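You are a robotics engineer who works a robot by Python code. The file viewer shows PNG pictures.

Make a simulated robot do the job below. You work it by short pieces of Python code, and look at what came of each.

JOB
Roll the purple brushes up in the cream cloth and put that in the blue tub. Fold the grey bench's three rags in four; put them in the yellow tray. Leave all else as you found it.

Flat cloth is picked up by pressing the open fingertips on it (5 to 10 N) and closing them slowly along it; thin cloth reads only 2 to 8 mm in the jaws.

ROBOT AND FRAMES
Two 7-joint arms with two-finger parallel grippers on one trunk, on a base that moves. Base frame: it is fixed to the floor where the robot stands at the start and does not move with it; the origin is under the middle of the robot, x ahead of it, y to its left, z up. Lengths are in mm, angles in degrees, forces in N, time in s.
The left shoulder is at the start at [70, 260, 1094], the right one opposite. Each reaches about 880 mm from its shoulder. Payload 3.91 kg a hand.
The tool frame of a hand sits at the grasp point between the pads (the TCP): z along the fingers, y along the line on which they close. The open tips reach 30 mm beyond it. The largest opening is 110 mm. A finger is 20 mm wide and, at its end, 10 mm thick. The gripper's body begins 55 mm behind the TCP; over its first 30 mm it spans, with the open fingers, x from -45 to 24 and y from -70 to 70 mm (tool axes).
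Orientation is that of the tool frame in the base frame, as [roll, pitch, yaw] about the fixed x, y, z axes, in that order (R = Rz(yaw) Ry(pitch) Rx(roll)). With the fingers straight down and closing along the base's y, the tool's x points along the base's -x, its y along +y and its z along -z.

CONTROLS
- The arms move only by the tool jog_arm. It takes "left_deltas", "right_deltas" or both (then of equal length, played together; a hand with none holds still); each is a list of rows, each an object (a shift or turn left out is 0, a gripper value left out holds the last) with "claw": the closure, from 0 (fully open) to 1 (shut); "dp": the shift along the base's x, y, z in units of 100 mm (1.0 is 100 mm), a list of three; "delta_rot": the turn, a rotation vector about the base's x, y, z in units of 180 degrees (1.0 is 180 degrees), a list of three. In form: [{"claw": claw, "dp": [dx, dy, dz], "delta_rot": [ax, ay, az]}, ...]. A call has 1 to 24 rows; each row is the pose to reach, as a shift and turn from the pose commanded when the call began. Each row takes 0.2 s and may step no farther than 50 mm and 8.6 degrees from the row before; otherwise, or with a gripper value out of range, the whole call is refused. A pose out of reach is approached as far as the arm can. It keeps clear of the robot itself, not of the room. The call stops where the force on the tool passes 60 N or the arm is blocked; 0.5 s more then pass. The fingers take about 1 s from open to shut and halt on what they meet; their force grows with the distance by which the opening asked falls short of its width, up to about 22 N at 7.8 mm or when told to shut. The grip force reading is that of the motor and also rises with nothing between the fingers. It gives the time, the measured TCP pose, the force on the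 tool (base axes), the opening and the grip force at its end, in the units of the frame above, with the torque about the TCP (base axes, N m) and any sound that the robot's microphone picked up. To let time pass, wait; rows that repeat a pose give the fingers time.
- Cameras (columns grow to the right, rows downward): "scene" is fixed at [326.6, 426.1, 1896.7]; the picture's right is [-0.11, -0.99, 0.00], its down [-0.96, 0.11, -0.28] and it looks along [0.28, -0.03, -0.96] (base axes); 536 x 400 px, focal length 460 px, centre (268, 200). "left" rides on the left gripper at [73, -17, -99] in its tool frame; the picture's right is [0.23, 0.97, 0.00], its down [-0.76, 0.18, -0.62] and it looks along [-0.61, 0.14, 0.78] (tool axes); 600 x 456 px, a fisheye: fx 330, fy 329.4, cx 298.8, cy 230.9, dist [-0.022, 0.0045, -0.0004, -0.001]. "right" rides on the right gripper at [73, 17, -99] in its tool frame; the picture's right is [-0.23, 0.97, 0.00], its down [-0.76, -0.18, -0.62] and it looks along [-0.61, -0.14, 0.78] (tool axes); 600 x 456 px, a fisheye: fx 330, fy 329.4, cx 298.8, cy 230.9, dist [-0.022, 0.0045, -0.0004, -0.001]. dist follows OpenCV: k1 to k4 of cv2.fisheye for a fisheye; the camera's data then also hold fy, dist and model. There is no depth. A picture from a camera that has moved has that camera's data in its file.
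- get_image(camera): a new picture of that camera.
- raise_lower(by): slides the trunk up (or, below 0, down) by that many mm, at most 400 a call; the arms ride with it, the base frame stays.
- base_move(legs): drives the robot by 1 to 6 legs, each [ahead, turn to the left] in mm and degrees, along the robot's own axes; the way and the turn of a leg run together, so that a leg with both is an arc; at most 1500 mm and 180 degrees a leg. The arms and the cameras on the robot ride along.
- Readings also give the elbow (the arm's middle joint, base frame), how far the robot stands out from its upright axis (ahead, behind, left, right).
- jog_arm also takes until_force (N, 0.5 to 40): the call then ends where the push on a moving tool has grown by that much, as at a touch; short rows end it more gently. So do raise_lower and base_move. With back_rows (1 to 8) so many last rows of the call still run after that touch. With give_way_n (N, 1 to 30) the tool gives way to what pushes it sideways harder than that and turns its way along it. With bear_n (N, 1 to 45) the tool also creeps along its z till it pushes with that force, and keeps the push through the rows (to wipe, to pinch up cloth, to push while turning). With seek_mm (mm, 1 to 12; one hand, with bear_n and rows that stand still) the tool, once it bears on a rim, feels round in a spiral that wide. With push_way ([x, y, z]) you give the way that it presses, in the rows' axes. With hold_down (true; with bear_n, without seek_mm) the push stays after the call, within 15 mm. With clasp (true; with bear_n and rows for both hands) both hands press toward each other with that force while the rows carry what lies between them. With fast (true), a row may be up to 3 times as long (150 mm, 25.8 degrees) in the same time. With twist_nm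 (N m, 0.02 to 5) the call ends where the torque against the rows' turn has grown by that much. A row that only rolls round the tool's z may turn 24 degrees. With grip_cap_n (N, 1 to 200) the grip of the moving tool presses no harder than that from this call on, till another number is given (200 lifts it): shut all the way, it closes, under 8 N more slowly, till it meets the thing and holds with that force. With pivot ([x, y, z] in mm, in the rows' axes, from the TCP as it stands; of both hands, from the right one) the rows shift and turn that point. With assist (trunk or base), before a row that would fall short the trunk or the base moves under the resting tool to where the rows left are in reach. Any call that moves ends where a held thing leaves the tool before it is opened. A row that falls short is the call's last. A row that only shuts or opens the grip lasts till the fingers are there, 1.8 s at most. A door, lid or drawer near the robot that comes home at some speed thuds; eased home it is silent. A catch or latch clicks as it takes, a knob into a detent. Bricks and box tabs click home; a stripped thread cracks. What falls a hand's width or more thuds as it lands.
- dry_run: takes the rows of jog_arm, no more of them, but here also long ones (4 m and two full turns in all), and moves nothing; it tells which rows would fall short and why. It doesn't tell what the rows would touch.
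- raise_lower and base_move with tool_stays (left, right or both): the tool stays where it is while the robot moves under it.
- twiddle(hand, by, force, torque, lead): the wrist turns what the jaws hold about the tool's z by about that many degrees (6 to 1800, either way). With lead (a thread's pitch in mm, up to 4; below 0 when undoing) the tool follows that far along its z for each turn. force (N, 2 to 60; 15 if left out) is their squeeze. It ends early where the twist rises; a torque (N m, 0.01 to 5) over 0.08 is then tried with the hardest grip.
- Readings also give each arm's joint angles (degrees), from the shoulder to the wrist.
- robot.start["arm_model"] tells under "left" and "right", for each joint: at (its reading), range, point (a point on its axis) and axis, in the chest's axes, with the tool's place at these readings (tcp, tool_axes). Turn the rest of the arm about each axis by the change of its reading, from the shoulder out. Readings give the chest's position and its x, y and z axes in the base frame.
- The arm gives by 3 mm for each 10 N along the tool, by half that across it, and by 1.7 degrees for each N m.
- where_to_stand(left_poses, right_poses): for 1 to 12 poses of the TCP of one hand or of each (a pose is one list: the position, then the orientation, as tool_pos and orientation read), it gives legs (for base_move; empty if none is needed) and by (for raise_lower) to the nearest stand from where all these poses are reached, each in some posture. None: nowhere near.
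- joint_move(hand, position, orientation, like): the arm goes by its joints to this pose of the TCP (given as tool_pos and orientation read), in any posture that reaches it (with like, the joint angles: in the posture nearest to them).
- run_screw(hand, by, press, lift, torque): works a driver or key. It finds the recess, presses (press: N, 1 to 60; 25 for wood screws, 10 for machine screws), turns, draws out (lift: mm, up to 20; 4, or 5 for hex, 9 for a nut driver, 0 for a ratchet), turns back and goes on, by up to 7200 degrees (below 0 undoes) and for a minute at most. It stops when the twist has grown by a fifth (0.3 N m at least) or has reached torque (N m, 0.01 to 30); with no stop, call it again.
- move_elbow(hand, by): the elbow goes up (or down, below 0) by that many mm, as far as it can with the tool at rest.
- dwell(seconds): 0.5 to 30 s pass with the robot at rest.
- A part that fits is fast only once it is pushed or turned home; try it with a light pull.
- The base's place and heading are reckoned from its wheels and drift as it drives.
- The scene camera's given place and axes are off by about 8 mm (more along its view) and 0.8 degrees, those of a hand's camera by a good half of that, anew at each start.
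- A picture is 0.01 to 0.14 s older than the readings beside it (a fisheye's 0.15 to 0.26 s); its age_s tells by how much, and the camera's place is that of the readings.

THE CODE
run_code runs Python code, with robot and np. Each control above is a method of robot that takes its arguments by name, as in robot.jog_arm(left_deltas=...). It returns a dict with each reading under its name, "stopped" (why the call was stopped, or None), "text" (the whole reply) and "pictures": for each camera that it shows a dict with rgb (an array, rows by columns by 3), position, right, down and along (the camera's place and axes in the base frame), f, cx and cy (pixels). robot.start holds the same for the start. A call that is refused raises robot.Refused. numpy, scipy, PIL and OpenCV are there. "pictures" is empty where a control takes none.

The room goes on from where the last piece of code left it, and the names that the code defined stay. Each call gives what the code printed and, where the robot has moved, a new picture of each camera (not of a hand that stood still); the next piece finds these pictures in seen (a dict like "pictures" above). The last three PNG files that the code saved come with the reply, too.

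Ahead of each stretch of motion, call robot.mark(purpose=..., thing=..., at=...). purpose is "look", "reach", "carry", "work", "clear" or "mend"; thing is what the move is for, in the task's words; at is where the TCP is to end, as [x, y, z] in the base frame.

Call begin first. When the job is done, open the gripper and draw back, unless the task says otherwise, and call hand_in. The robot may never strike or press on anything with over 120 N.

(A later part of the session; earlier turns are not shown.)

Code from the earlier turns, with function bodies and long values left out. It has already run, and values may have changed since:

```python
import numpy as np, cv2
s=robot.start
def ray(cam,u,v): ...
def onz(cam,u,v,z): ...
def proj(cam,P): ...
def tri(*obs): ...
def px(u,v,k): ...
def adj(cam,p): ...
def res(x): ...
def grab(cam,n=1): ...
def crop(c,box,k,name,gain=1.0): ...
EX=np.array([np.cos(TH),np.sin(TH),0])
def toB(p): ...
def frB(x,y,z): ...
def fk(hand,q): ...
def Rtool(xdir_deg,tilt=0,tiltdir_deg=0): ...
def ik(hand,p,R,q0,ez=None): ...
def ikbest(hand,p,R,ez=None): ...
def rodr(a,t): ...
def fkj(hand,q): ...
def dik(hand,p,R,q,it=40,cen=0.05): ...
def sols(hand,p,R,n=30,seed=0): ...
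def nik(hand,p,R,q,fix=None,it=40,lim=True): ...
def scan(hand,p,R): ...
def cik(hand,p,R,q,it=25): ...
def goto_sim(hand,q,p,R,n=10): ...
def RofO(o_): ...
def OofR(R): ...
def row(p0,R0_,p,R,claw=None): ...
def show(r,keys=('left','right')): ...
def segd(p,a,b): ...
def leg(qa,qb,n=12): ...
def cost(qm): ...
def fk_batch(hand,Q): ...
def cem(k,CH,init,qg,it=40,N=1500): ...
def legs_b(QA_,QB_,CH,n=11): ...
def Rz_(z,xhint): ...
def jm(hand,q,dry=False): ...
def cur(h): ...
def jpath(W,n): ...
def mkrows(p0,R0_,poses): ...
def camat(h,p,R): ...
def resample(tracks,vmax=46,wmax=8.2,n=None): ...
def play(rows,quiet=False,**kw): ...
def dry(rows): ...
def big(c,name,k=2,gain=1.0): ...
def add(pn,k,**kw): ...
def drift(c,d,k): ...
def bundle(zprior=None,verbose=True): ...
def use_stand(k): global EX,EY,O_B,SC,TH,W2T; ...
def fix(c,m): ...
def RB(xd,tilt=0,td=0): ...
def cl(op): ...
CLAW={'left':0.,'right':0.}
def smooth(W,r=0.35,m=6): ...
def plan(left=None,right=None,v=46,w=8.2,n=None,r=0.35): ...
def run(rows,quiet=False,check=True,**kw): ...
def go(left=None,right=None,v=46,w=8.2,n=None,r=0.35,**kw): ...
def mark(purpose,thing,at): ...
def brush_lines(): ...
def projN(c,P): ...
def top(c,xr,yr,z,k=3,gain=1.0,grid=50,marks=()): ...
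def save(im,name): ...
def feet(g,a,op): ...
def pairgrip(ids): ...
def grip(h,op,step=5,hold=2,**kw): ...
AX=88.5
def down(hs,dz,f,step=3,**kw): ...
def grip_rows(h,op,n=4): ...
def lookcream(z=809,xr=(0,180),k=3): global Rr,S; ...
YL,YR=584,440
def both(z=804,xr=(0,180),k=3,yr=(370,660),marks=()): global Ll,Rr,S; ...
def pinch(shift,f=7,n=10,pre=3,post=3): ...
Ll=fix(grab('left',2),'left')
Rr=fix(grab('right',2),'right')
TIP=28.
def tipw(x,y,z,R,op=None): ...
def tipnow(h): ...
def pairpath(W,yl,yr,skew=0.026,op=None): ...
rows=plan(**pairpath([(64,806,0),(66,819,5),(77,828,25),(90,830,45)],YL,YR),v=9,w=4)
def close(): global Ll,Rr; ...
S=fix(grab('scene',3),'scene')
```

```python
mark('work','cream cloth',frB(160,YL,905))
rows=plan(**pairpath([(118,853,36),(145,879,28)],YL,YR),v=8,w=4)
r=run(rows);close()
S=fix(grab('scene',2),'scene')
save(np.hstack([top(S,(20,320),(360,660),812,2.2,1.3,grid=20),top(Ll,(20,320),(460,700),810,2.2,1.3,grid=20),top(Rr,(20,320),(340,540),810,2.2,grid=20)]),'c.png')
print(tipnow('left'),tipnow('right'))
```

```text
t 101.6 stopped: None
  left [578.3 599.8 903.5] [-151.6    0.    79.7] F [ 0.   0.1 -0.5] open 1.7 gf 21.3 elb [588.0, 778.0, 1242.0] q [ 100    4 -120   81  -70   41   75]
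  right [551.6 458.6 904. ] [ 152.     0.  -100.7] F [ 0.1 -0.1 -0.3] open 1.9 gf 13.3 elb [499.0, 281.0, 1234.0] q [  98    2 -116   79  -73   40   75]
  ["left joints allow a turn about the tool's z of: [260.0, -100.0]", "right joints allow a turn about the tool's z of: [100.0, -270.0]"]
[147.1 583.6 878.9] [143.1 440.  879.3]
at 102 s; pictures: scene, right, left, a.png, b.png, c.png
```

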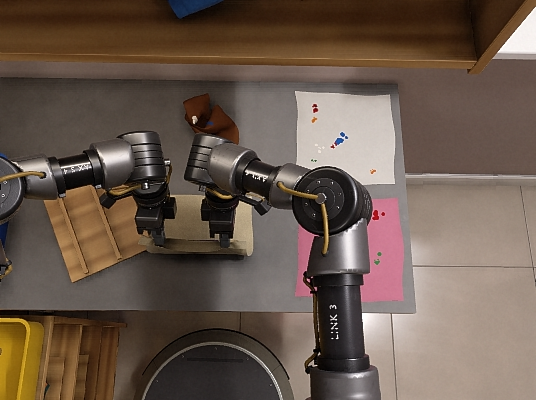

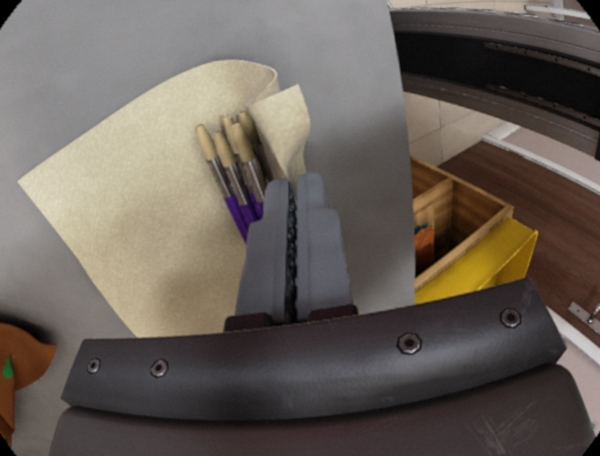

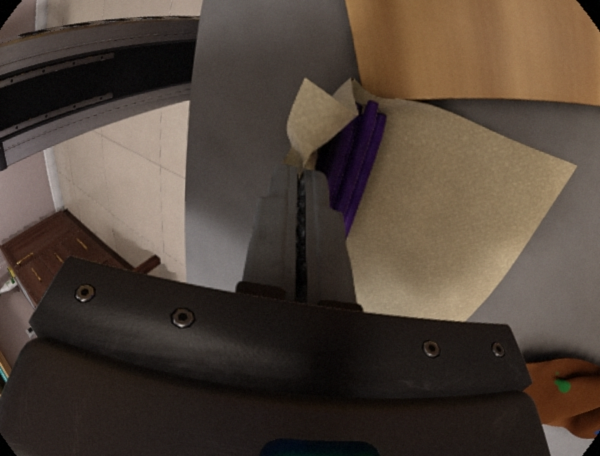

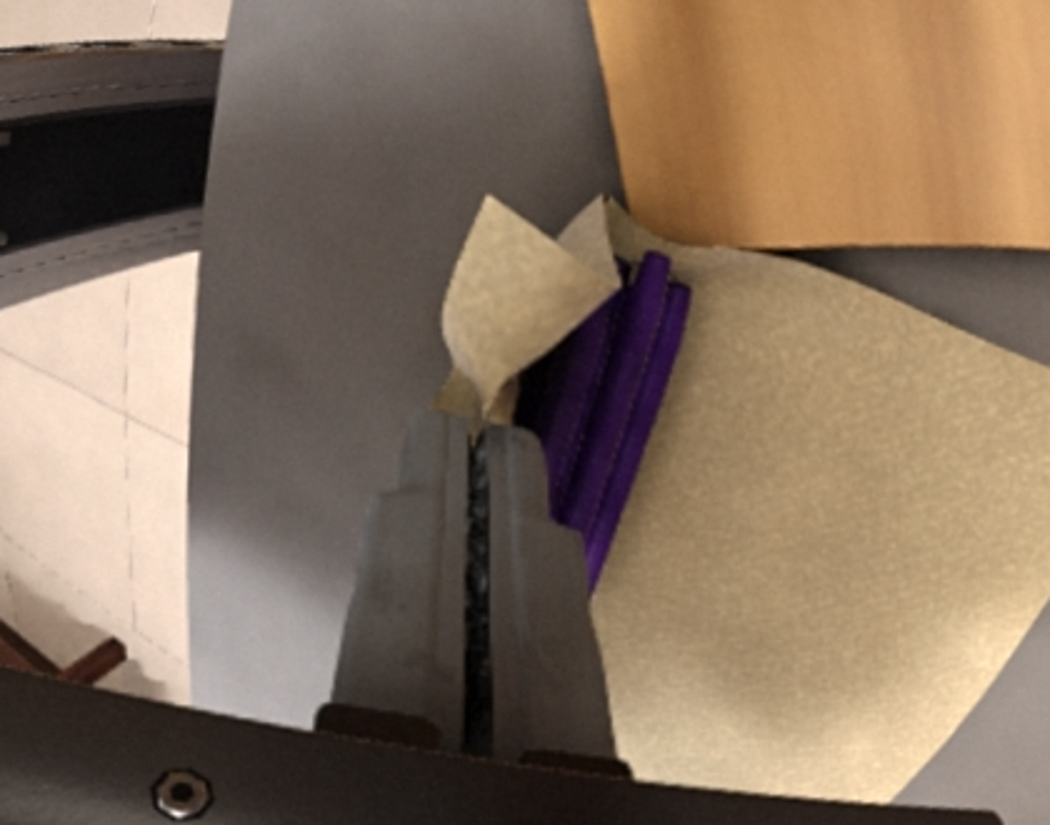

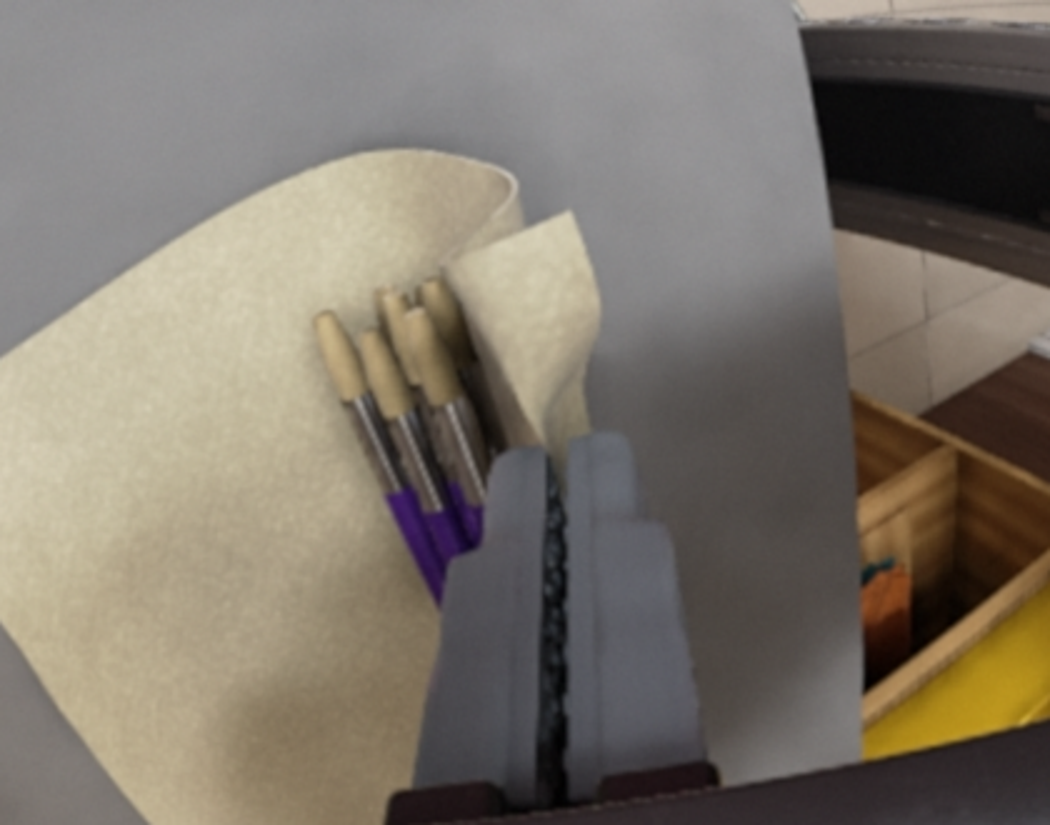

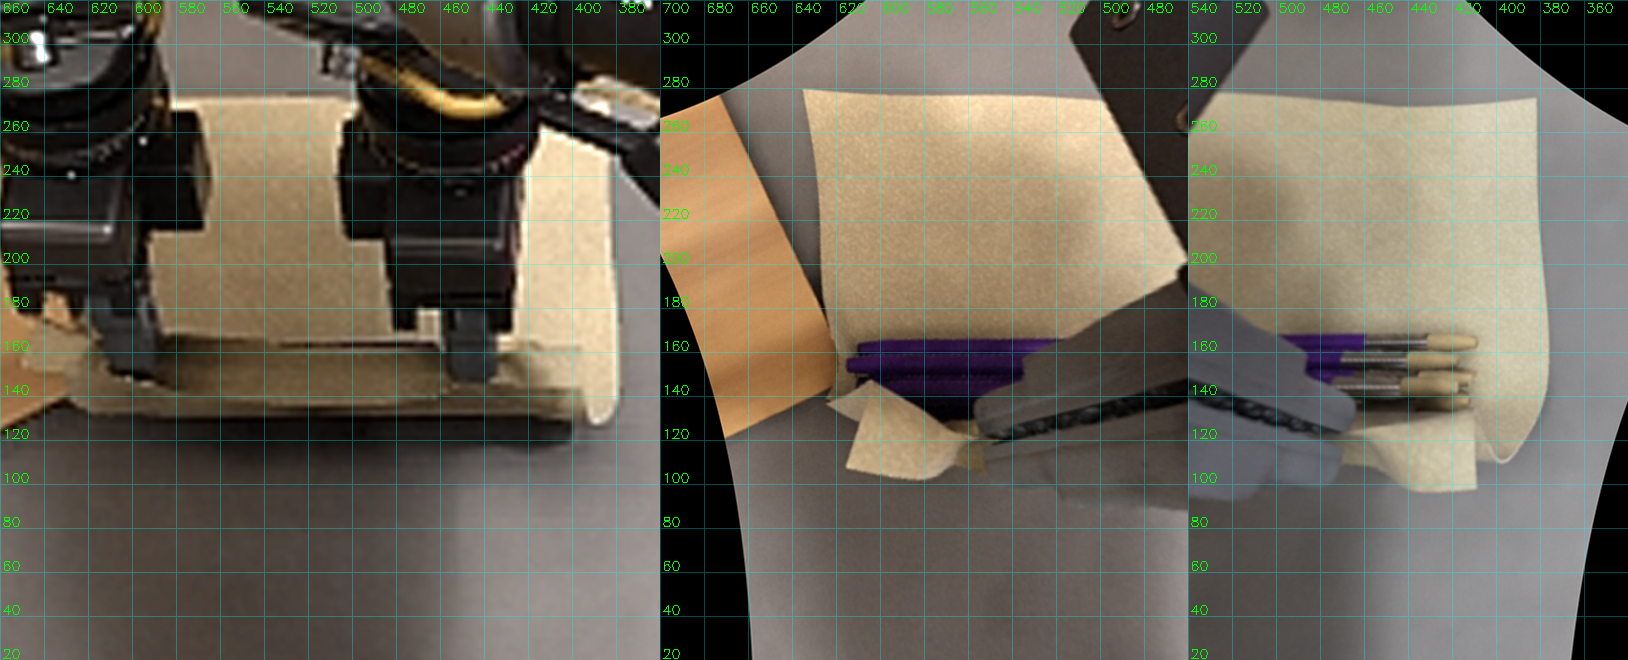

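```python
mark('work','cream cloth',frB(162,YL,853))
rows=plan(**pairpath([(146,855,38),(143,834,44)],YL,YR),v=7,w=4)
r=run(rows);close()
S=fix(grab('scene',2),'scene')
save(np.hstack([top(S,(20,320),(360,660),815,2.2,1.3,grid=20),top(Ll,(20,320),(460,700),810,2.2,1.3,grid=20),top(Rr,(20,320),(340,540),810,2.2,grid=20)]),'c.png')
print(tipnow('left'),tipnow('right'))
```

```text
Traceback (most recent call last):
  File "code48", line 4, in <module>
    r=run(rows);close()
  File "code29", line 25, in run
    if 'every row' not in t: raise RuntimeError(t)
                             ^^^^^^^^^^^^^^^^^^^^^
RuntimeError: left hand would fall short: row 8 (row 8: the arm would meet the other arm; short by 6.0 mm and 1.0 degrees; another posture of the arm reaches the last pose; with assist the robot looks for a place from which the rows are in reach)
at 102 s; pictures: scene
```

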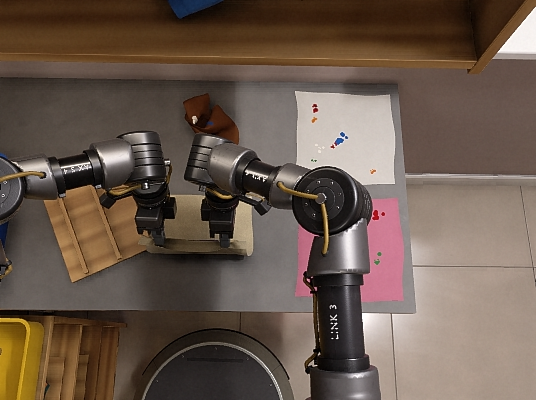

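```python
rows=plan(**pairpath([(146,855,33),(143,834,37)],YL,YR),v=7,w=4)
r=run(rows);close()
S=fix(grab('scene',2),'scene')
save(np.hstack([top(S,(20,320),(360,660),815,2.2,1.3,grid=20),top(Ll,(20,320),(460,700),810,2.2,1.3,grid=20),top(Rr,(20,320),(340,540),810,2.2,grid=20)]),'c.png')
print(tipnow('left'),tipnow('right'))
```

```text
t 103.9 stopped: None
  left [579.  600.5 856.7] [-143.3   -0.1   79.4] F [0. 0. 0.] open 1.7 gf 22.3 elb [580.0, 735.0, 1212.0] q [  96   -4 -134   70  -62   55   70]
  right [553.2 458.7 857.1] [ 143.4   -0.3 -100.4] F [ 0.  -0.1  0.3] open 1.9 gf 13.4 elb [505.0, 326.0, 1191.0] q [  92   -5 -127   63  -74   52   64]
  ["left joints allow a turn about the tool's z of: [250.0, 0.0]", "right joints allow a turn about the tool's z of: [10.0, -260.0]"]
[144.2 584.6 834.3] [141.1 440.2 834.6]
at 104 s; pictures: scene, right, left, a.png, b.png, c.png
```

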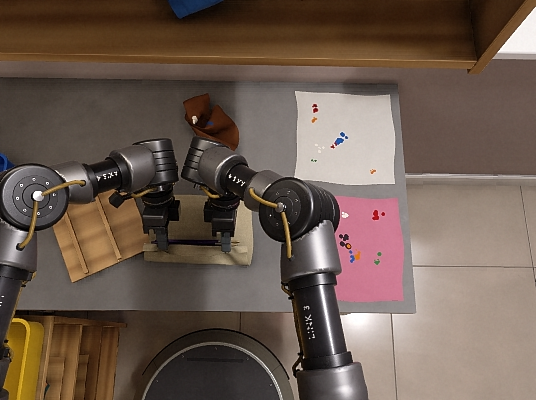

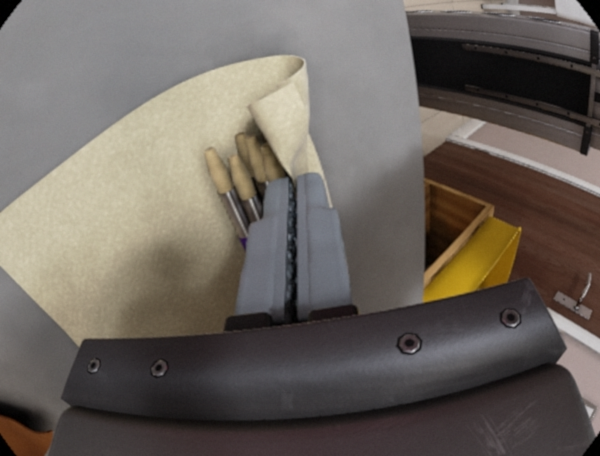

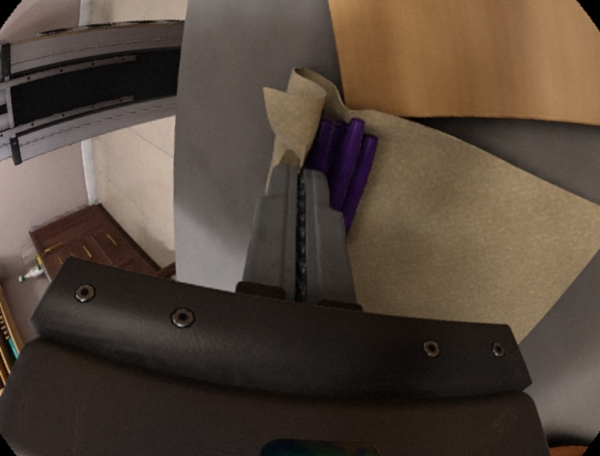

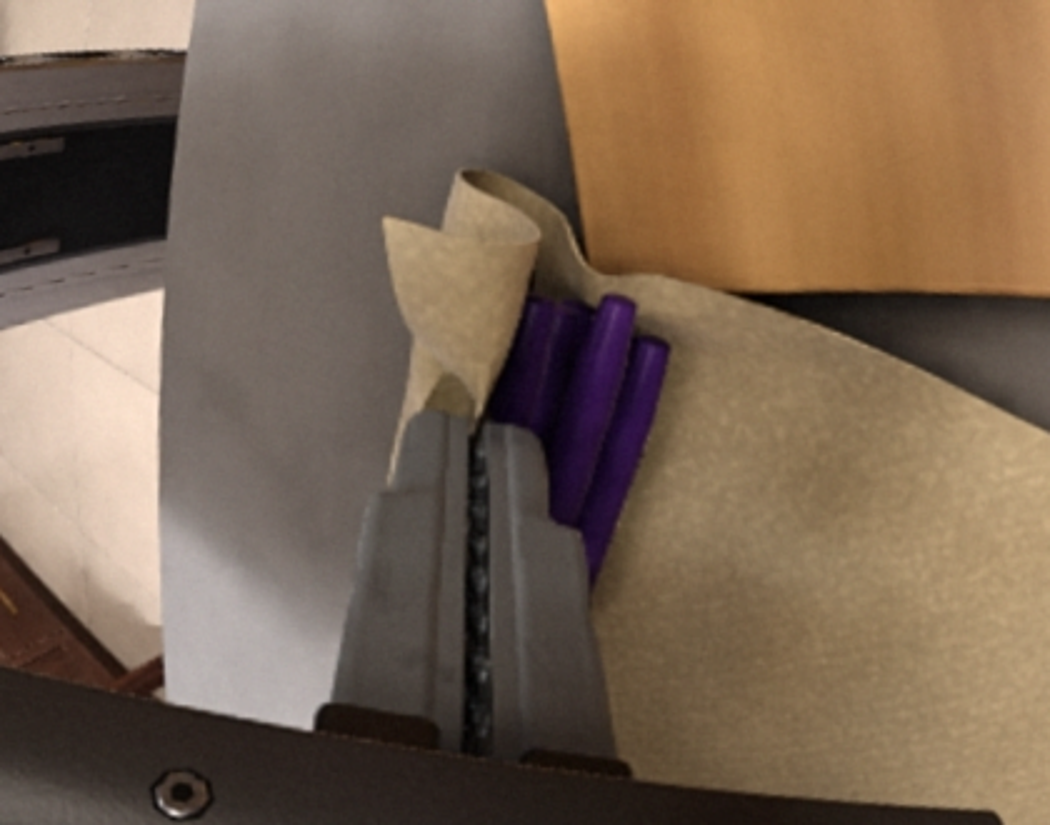

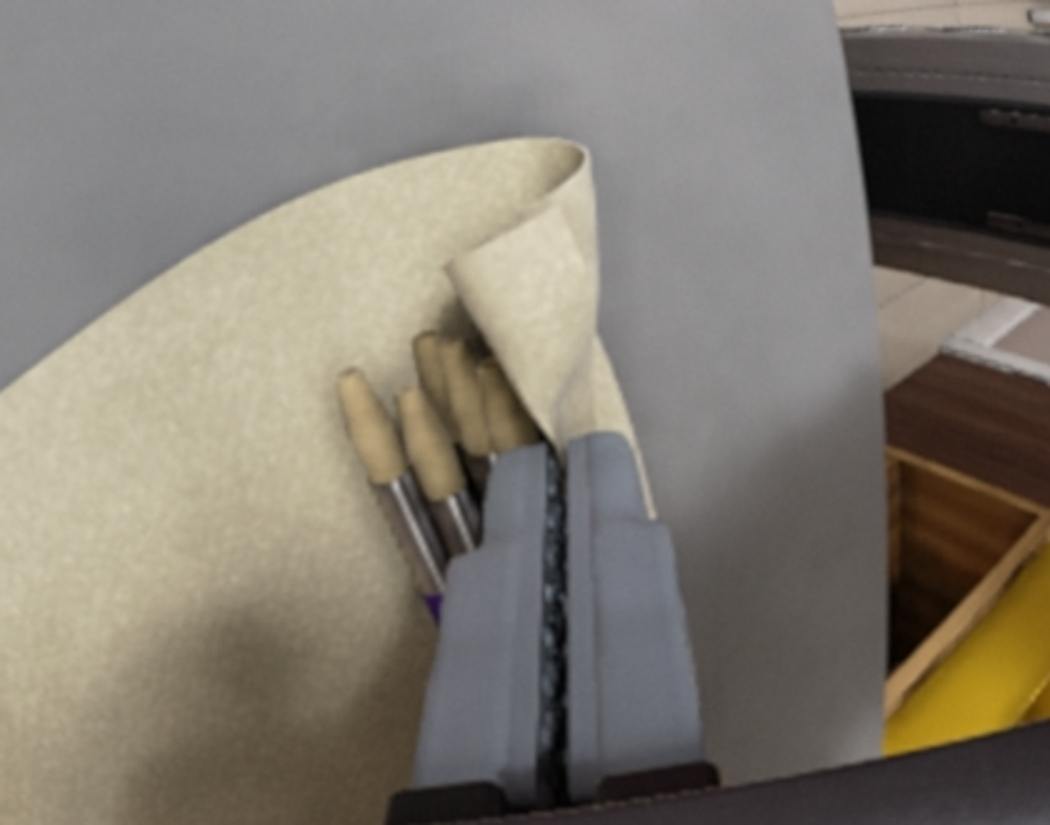

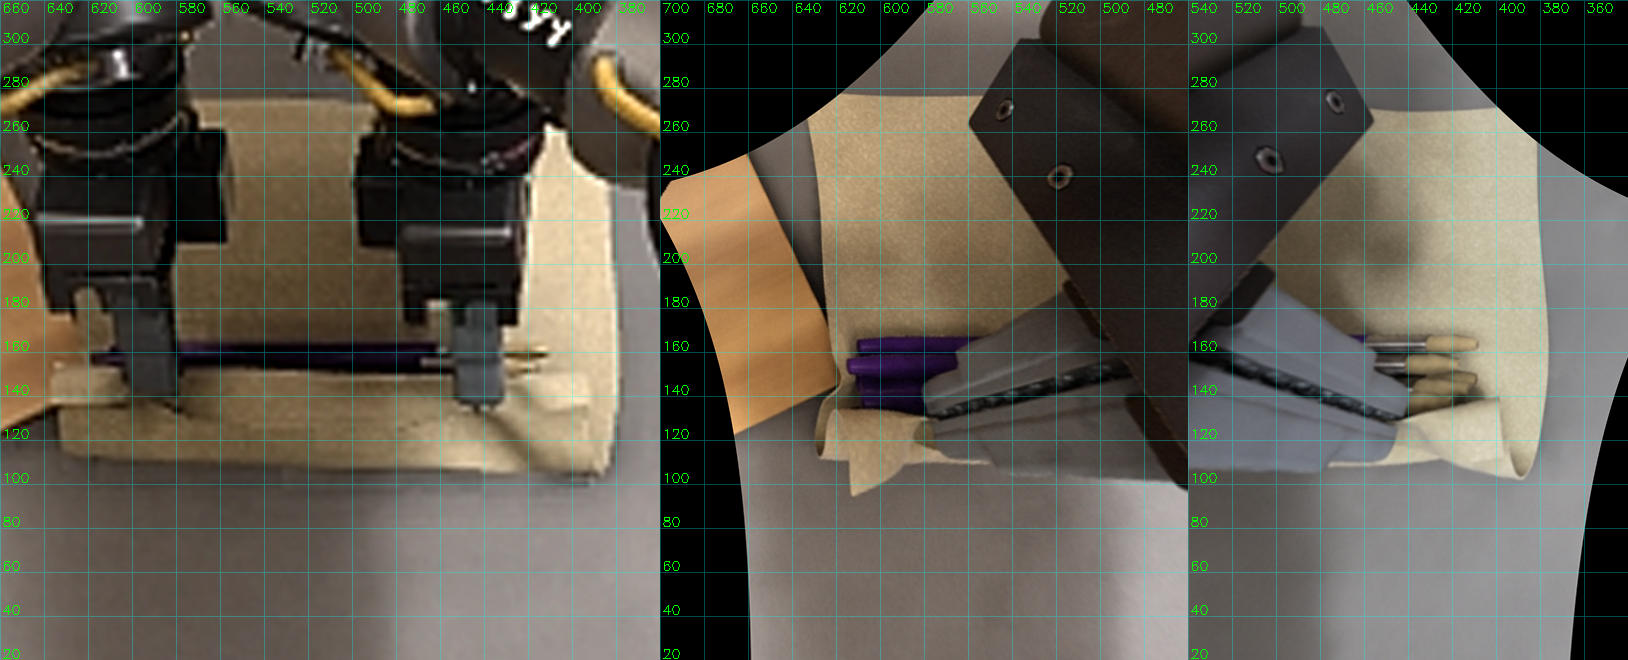

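```python
mark('clear','cream cloth',frB(200,YL,885))
rows=plan(**pairpath([(149,833,35,0),(150,834,35,8),(151,835,35,16),(166,846,32,20)],YL,YR),v=3.5,w=4,r=0)
r=run(rows,quiet=True)
mark('reach','cream cloth',frB(256,YL,832))
rows=plan(**pairpath([(195,866,22,26),(250,850,3,32),(255,830,0,32)],YL+4,YR-4),v=24,w=5)
r=run(rows)
both(z=812,xr=(80,300),k=2.5);save(top(S,(60,320),(360,660),815,3,1.3,grid=20),'b.png')
```

```text
t 108.2 stopped: None
  left [674.4 589.4 857.7] [-179.8    0.    79.3] F [-0.1  0.5 -0.3] open 31.7 gf 0.0 elb [588.0, 778.0, 1244.0] q [ 101    4 -128   82  -55   16   79]
  right [647.3 439.5 858.4] [-180.    -0.2 -100.7] F [-0.1 -0.1  0.2] open 30.2 gf 0.1 elb [500.0, 281.0, 1225.0] q [  97    2 -121   78  -62   13   78]
  ["left joints allow a turn about the tool's z of: [260.0, -100.0]", "right joints allow a turn about the tool's z of: [100.0, -260.0]"]
at 108 s; pictures: scene, right, left, a.png, b.png
```

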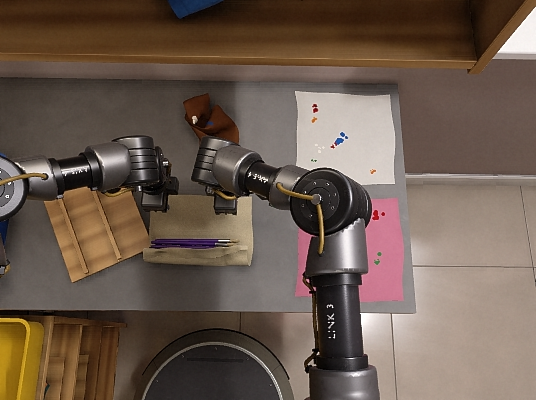

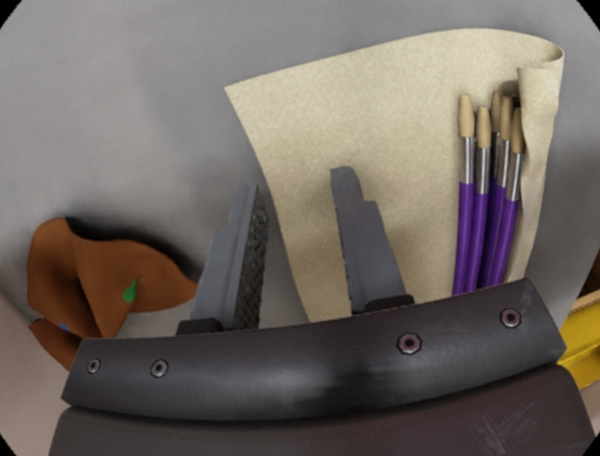

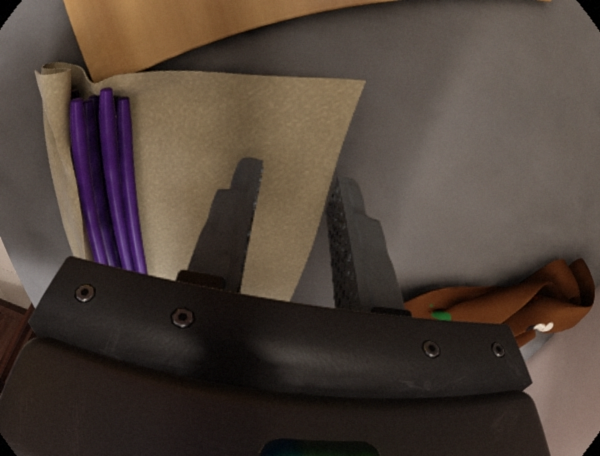

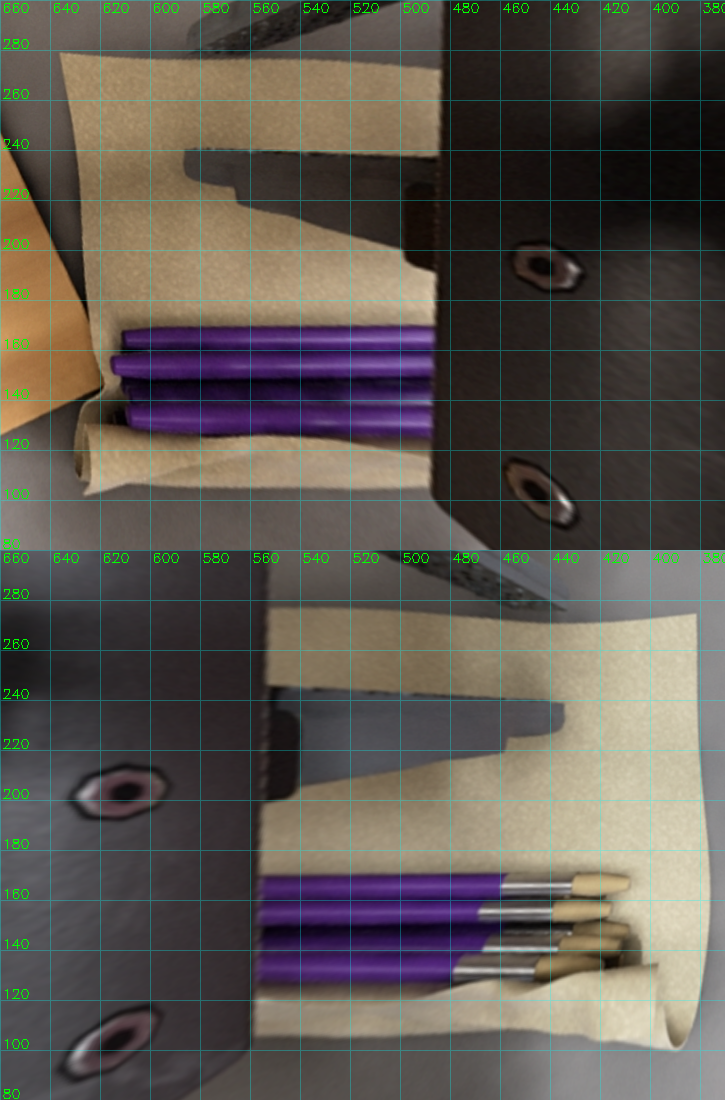

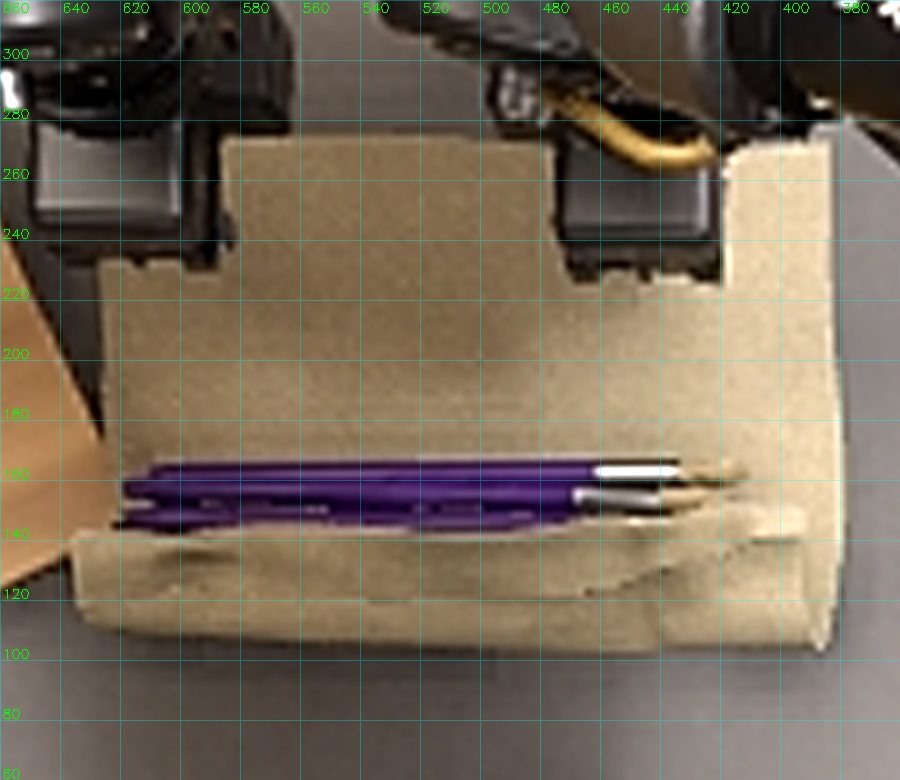

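```python
crop(Ll,(20,40,170,290),4.5,'a.png',1.4);crop(Rr,(440,20,590,300),4,'b.png')
save(np.vstack([np.hstack([top(c,(95,180),(540,650),z_,4,1.3,grid=10) for c in (Ll,S)]+[top(c,(95,180),(375,485),z_,4,1.1,grid=10) for c in (Rr,S)]) for z_ in (818,826,834)]),'c.png')
```

```text
at 108 s; pictures: a.png, b.png, c.png
```

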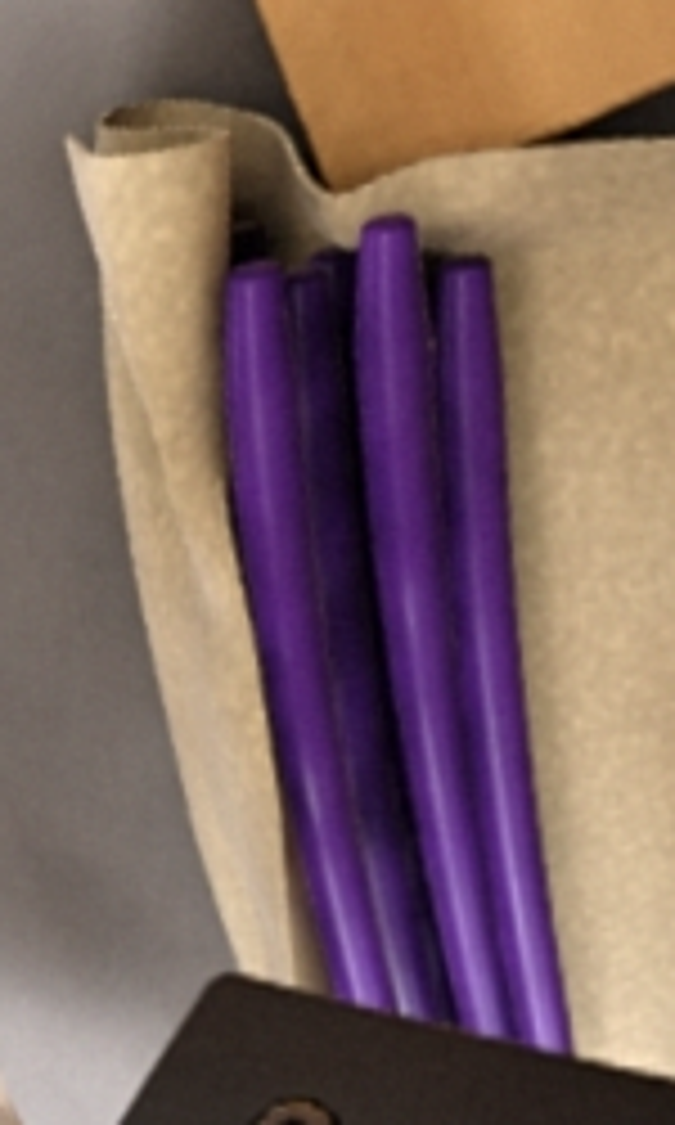

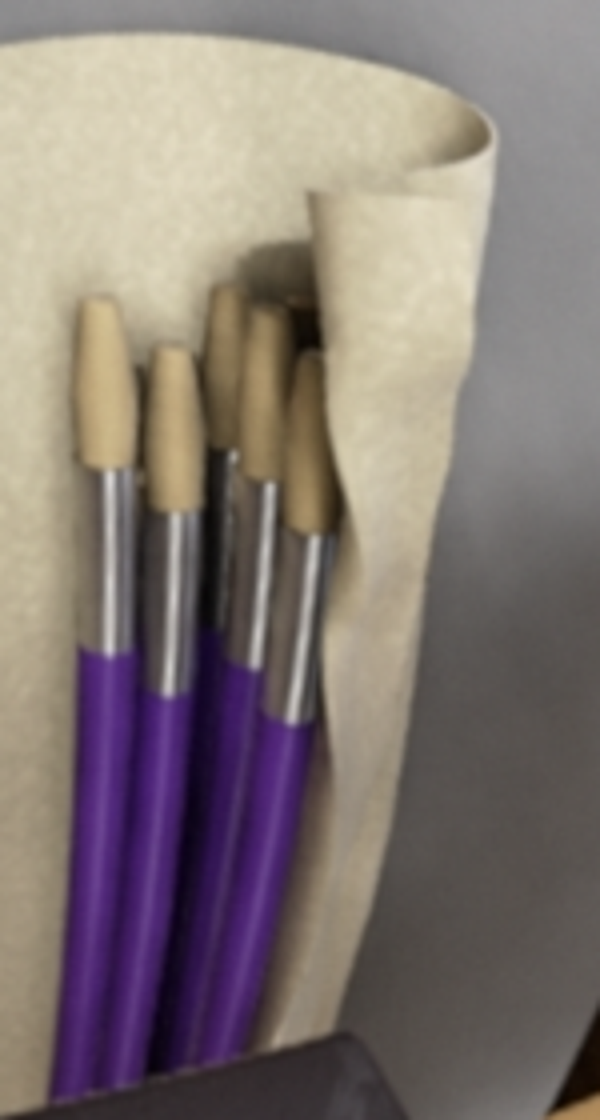

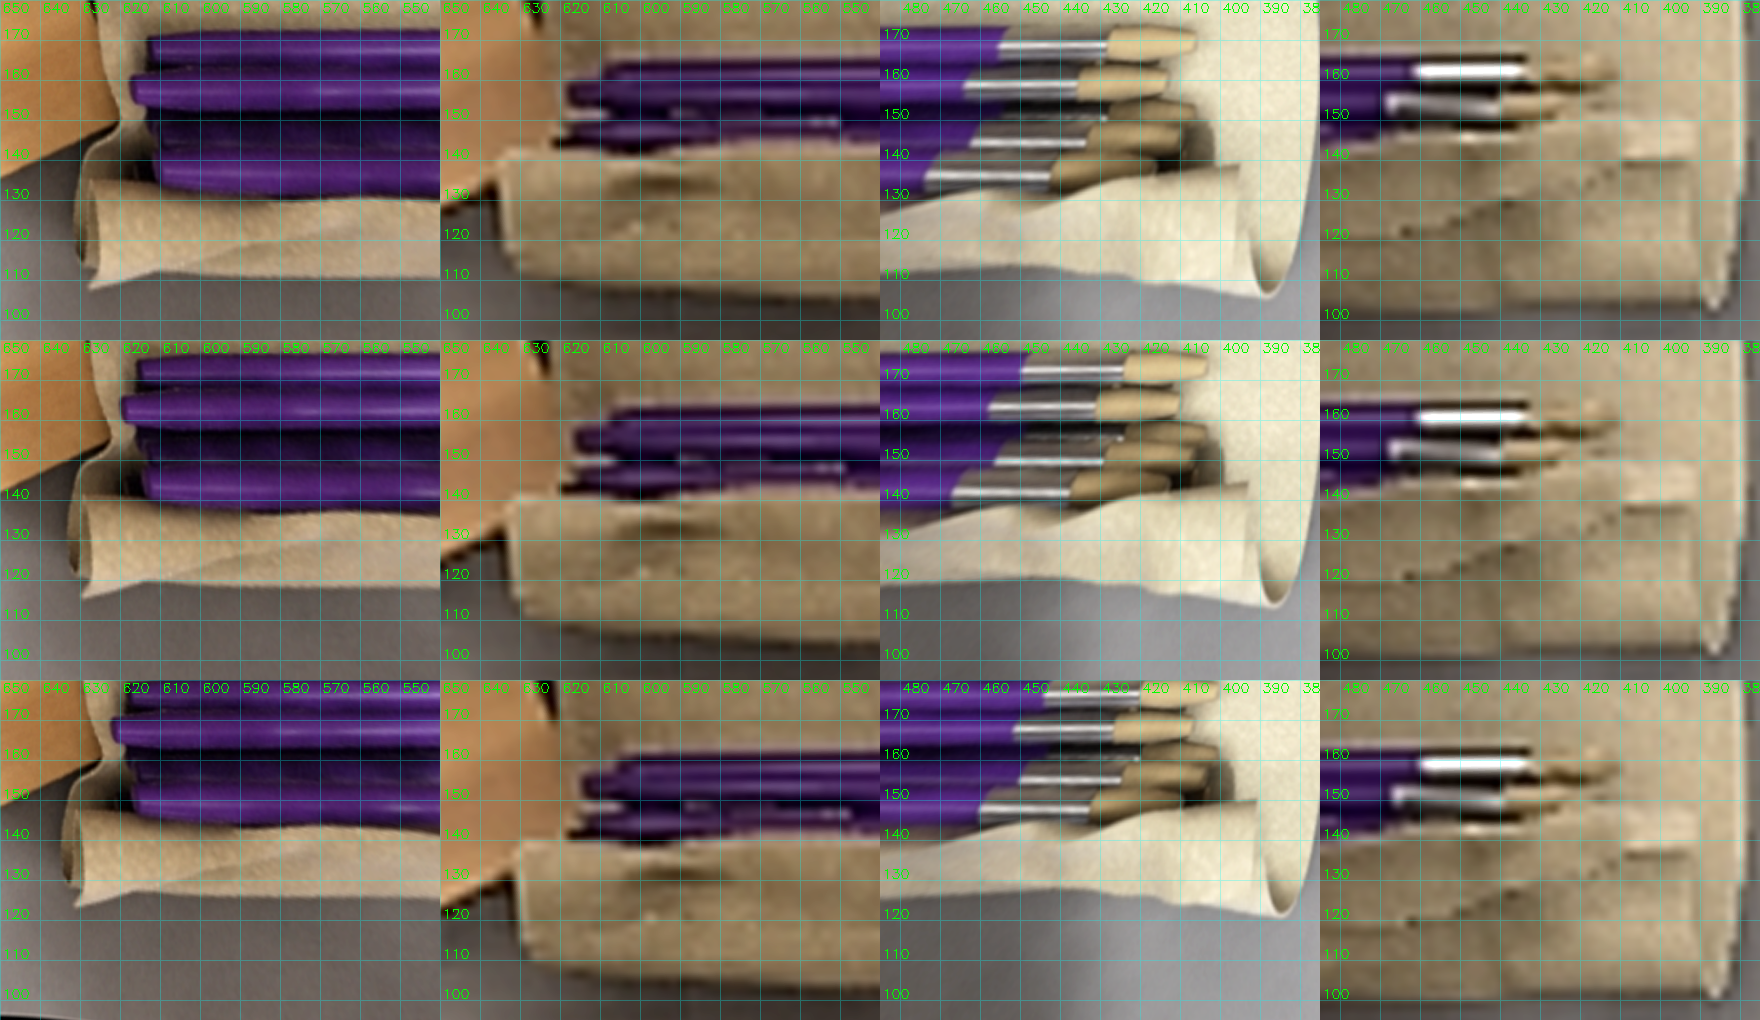

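```python
YL,YR=582,440
mark('mend','cream cloth',frB(139,YL,851))
r=go(left=[tipw(215,YL,850,RB(AX),28),tipw(139,YL,852,RB(AX),27),tipw(137,YL,823,RB(AX),27)],right=[tipw(215,YR,850,RB(AX-180),28),tipw(142,YR,852,RB(AX-180),27),tipw(141,YR,823,RB(AX-180),27)],v=18,r=0.25)
close()
```

```text
t 110.6 stopped: None
  left [555.  601.8 851.4] [-180.    -0.1   79.8] F [-0.3 -0.1 -0.4] open 28.6 gf 0.0 elb [590.0, 796.0, 1245.0] q [ 100    6 -123  109  -57    0   99]
  right [536.  461.4 851.4] [-180.     0.3 -100.7] F [-0.2  0.   0.2] open 27.4 gf 0.0 elb [496.0, 255.0, 1226.0] q [  97    6 -117  105  -62    0   98]
  ["left joints allow a turn about the tool's z of: [280.0, -70.0]", "right joints allow a turn about the tool's z of: [80.0, -280.0]"]
at 111 s; pictures: scene, right, left, a.png, b.png
```

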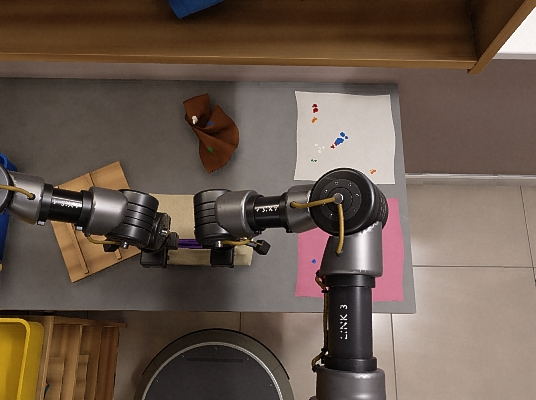

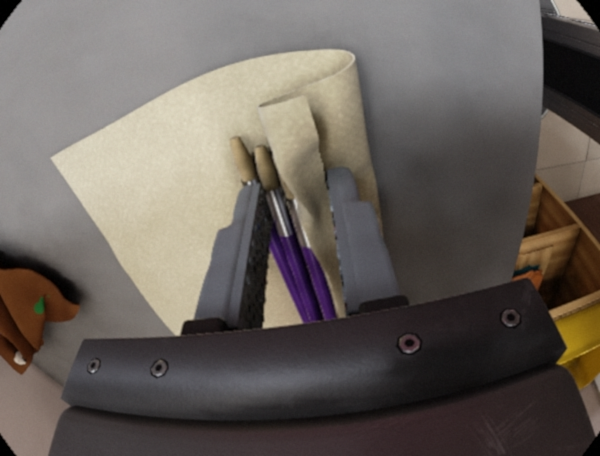

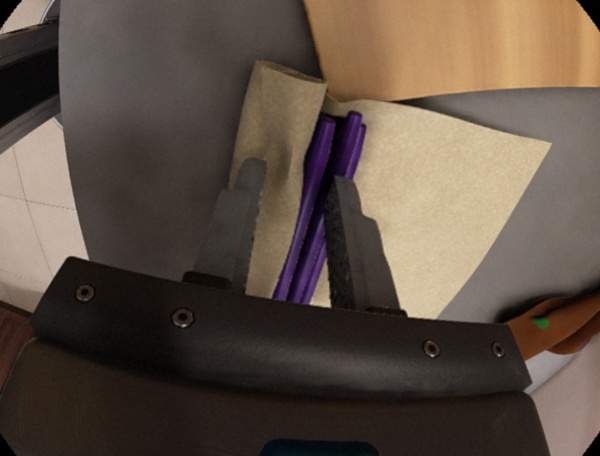

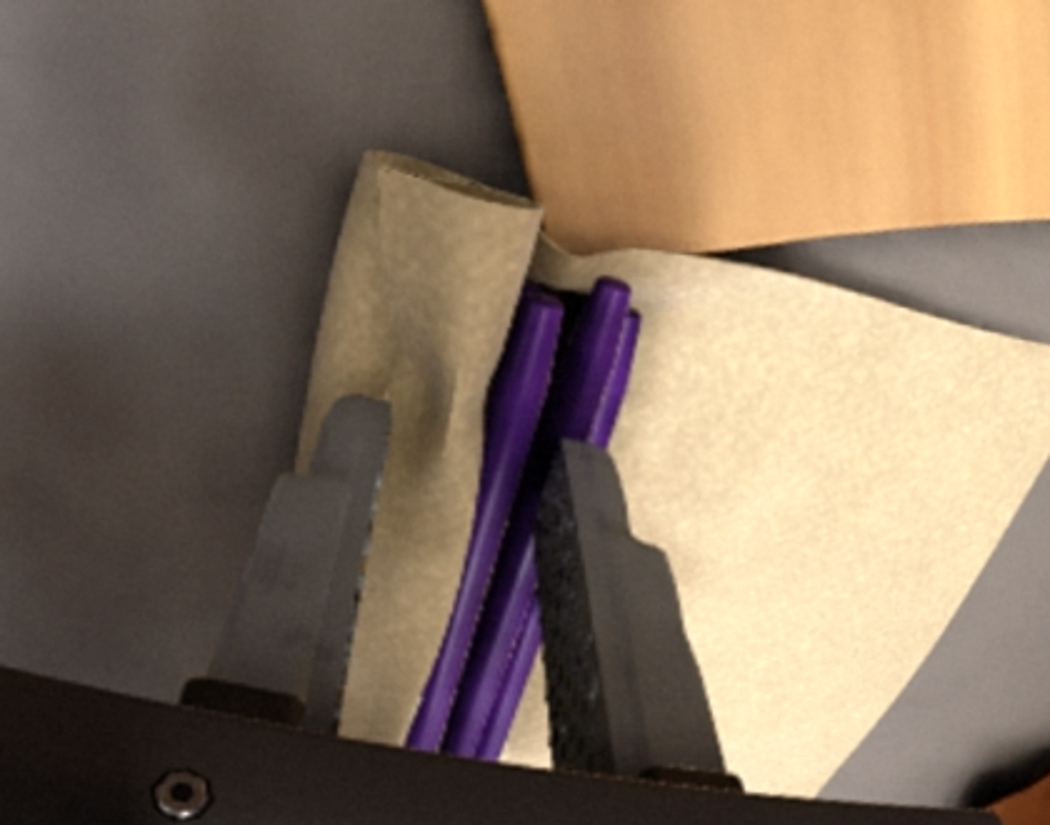

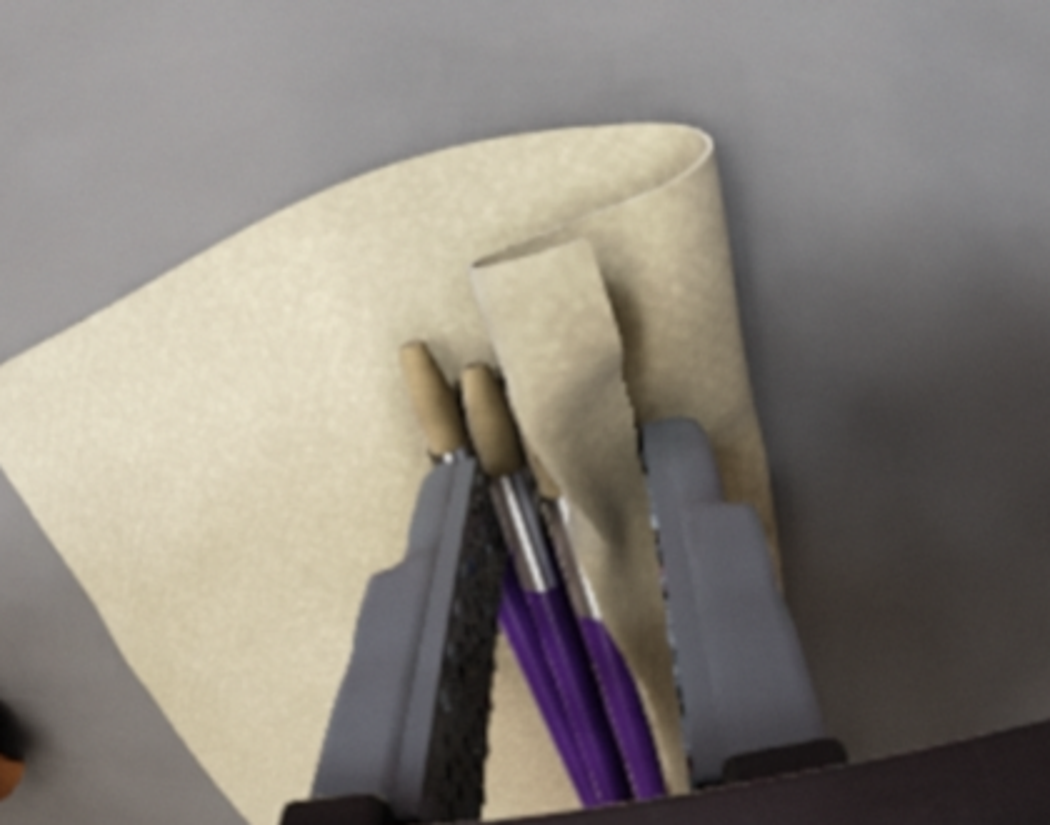

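```python
def camat(h,p,R):
    c0=s['pictures'][h];p0_=np.array(s[h+'_tool_pos']);R00=RofO(s[h+'_orientation']);c=dict(c0);M=R@R00.T
    c['position']=np.array(p)+M@(c0['position']-p0_)
    for k in('right','down','along'):c[k]=M@c0[k]
    return fix(c,h)
cL=camat('left',[674.4,589.4,857.7],RofO([-179.8,0,79.3]));cR=camat('right',[647.3,439.5,858.4],RofO([-180,-0.2,-100.7]))
def cp(u,v,k,x0,y0): return ((u+.5)/k-.5+x0,(v+.5)/k-.5+y0)
for nm,a_,b_ in (('rear top',(255,268),(545,298)),('front top',(387,222),(611,284)),('front',(466,262),(630,314)),('crease',(228,130),(542,208)),('corner',(68,138),(380,166))):
    p,e=tri((cL,*cp(*a_,4.5,20,40)),(Ll,*cp(*b_,2.5,110,0)));print(nm,toB(p),e)
for nm,a_,b_ in (('front',(99,298),(413,343)),('front top',(172,345),(477,366)),('crease',(309,192),(471,266))):
    p,e=tri((cR,*cp(*a_,4,440,20)),(Rr,*cp(*b_,2.5,70,0)));print(nm,toB(p),e)
```

```text
rear top [143.8 613.1 824.7] [0.1, 0.1]
front top [155.9 615.6 814.7] [0.3, 0.3]
front [162.6 608.9 807.7] [0.3, 0.3]
crease [139.8 628.3 823.6] [0.6, 0.6]
corner [113.7 629.1 823. ] [0.2, 0.2]
front [164.  411.4 804.8] [0.7, 0.7]
front top [153.7 418.9 805.5] [0.5, 0.5]
crease [144.9 394.2 825.7] [0.3, 0.3]
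at 111 s; pictures: none, as the robot has not moved
```

```python
mark('work','cream cloth',frB(168,YL,852))
r=go(left=[tipw(168,YL,823.5,RB(AX),27)],right=[tipw(169,YR,823.5,RB(AX-180),27)],v=4)
close()
```

```text
t 112.7 stopped: None
  left [585.8 597.8 851.5] [-179.9   -0.1   79.2] F [ 0.   0.1 -0.5] open 28.6 gf 0.1 elb [591.0, 797.0, 1243.0] q [ 100    7 -123  102  -57    4   93]
  right [564.3 456.9 851. ] [ 180.    -0.2 -100.7] F [-0.1  0.1  0.1] open 27.4 gf 0.0 elb [496.0, 260.0, 1225.0] q [  97    5 -118   99  -62    3   93]
  ["left joints allow a turn about the tool's z of: [270.0, -80.0]", "right joints allow a turn about the tool's z of: [80.0, -270.0]"]
at 113 s; pictures: scene, right, left, a.png, b.png
```

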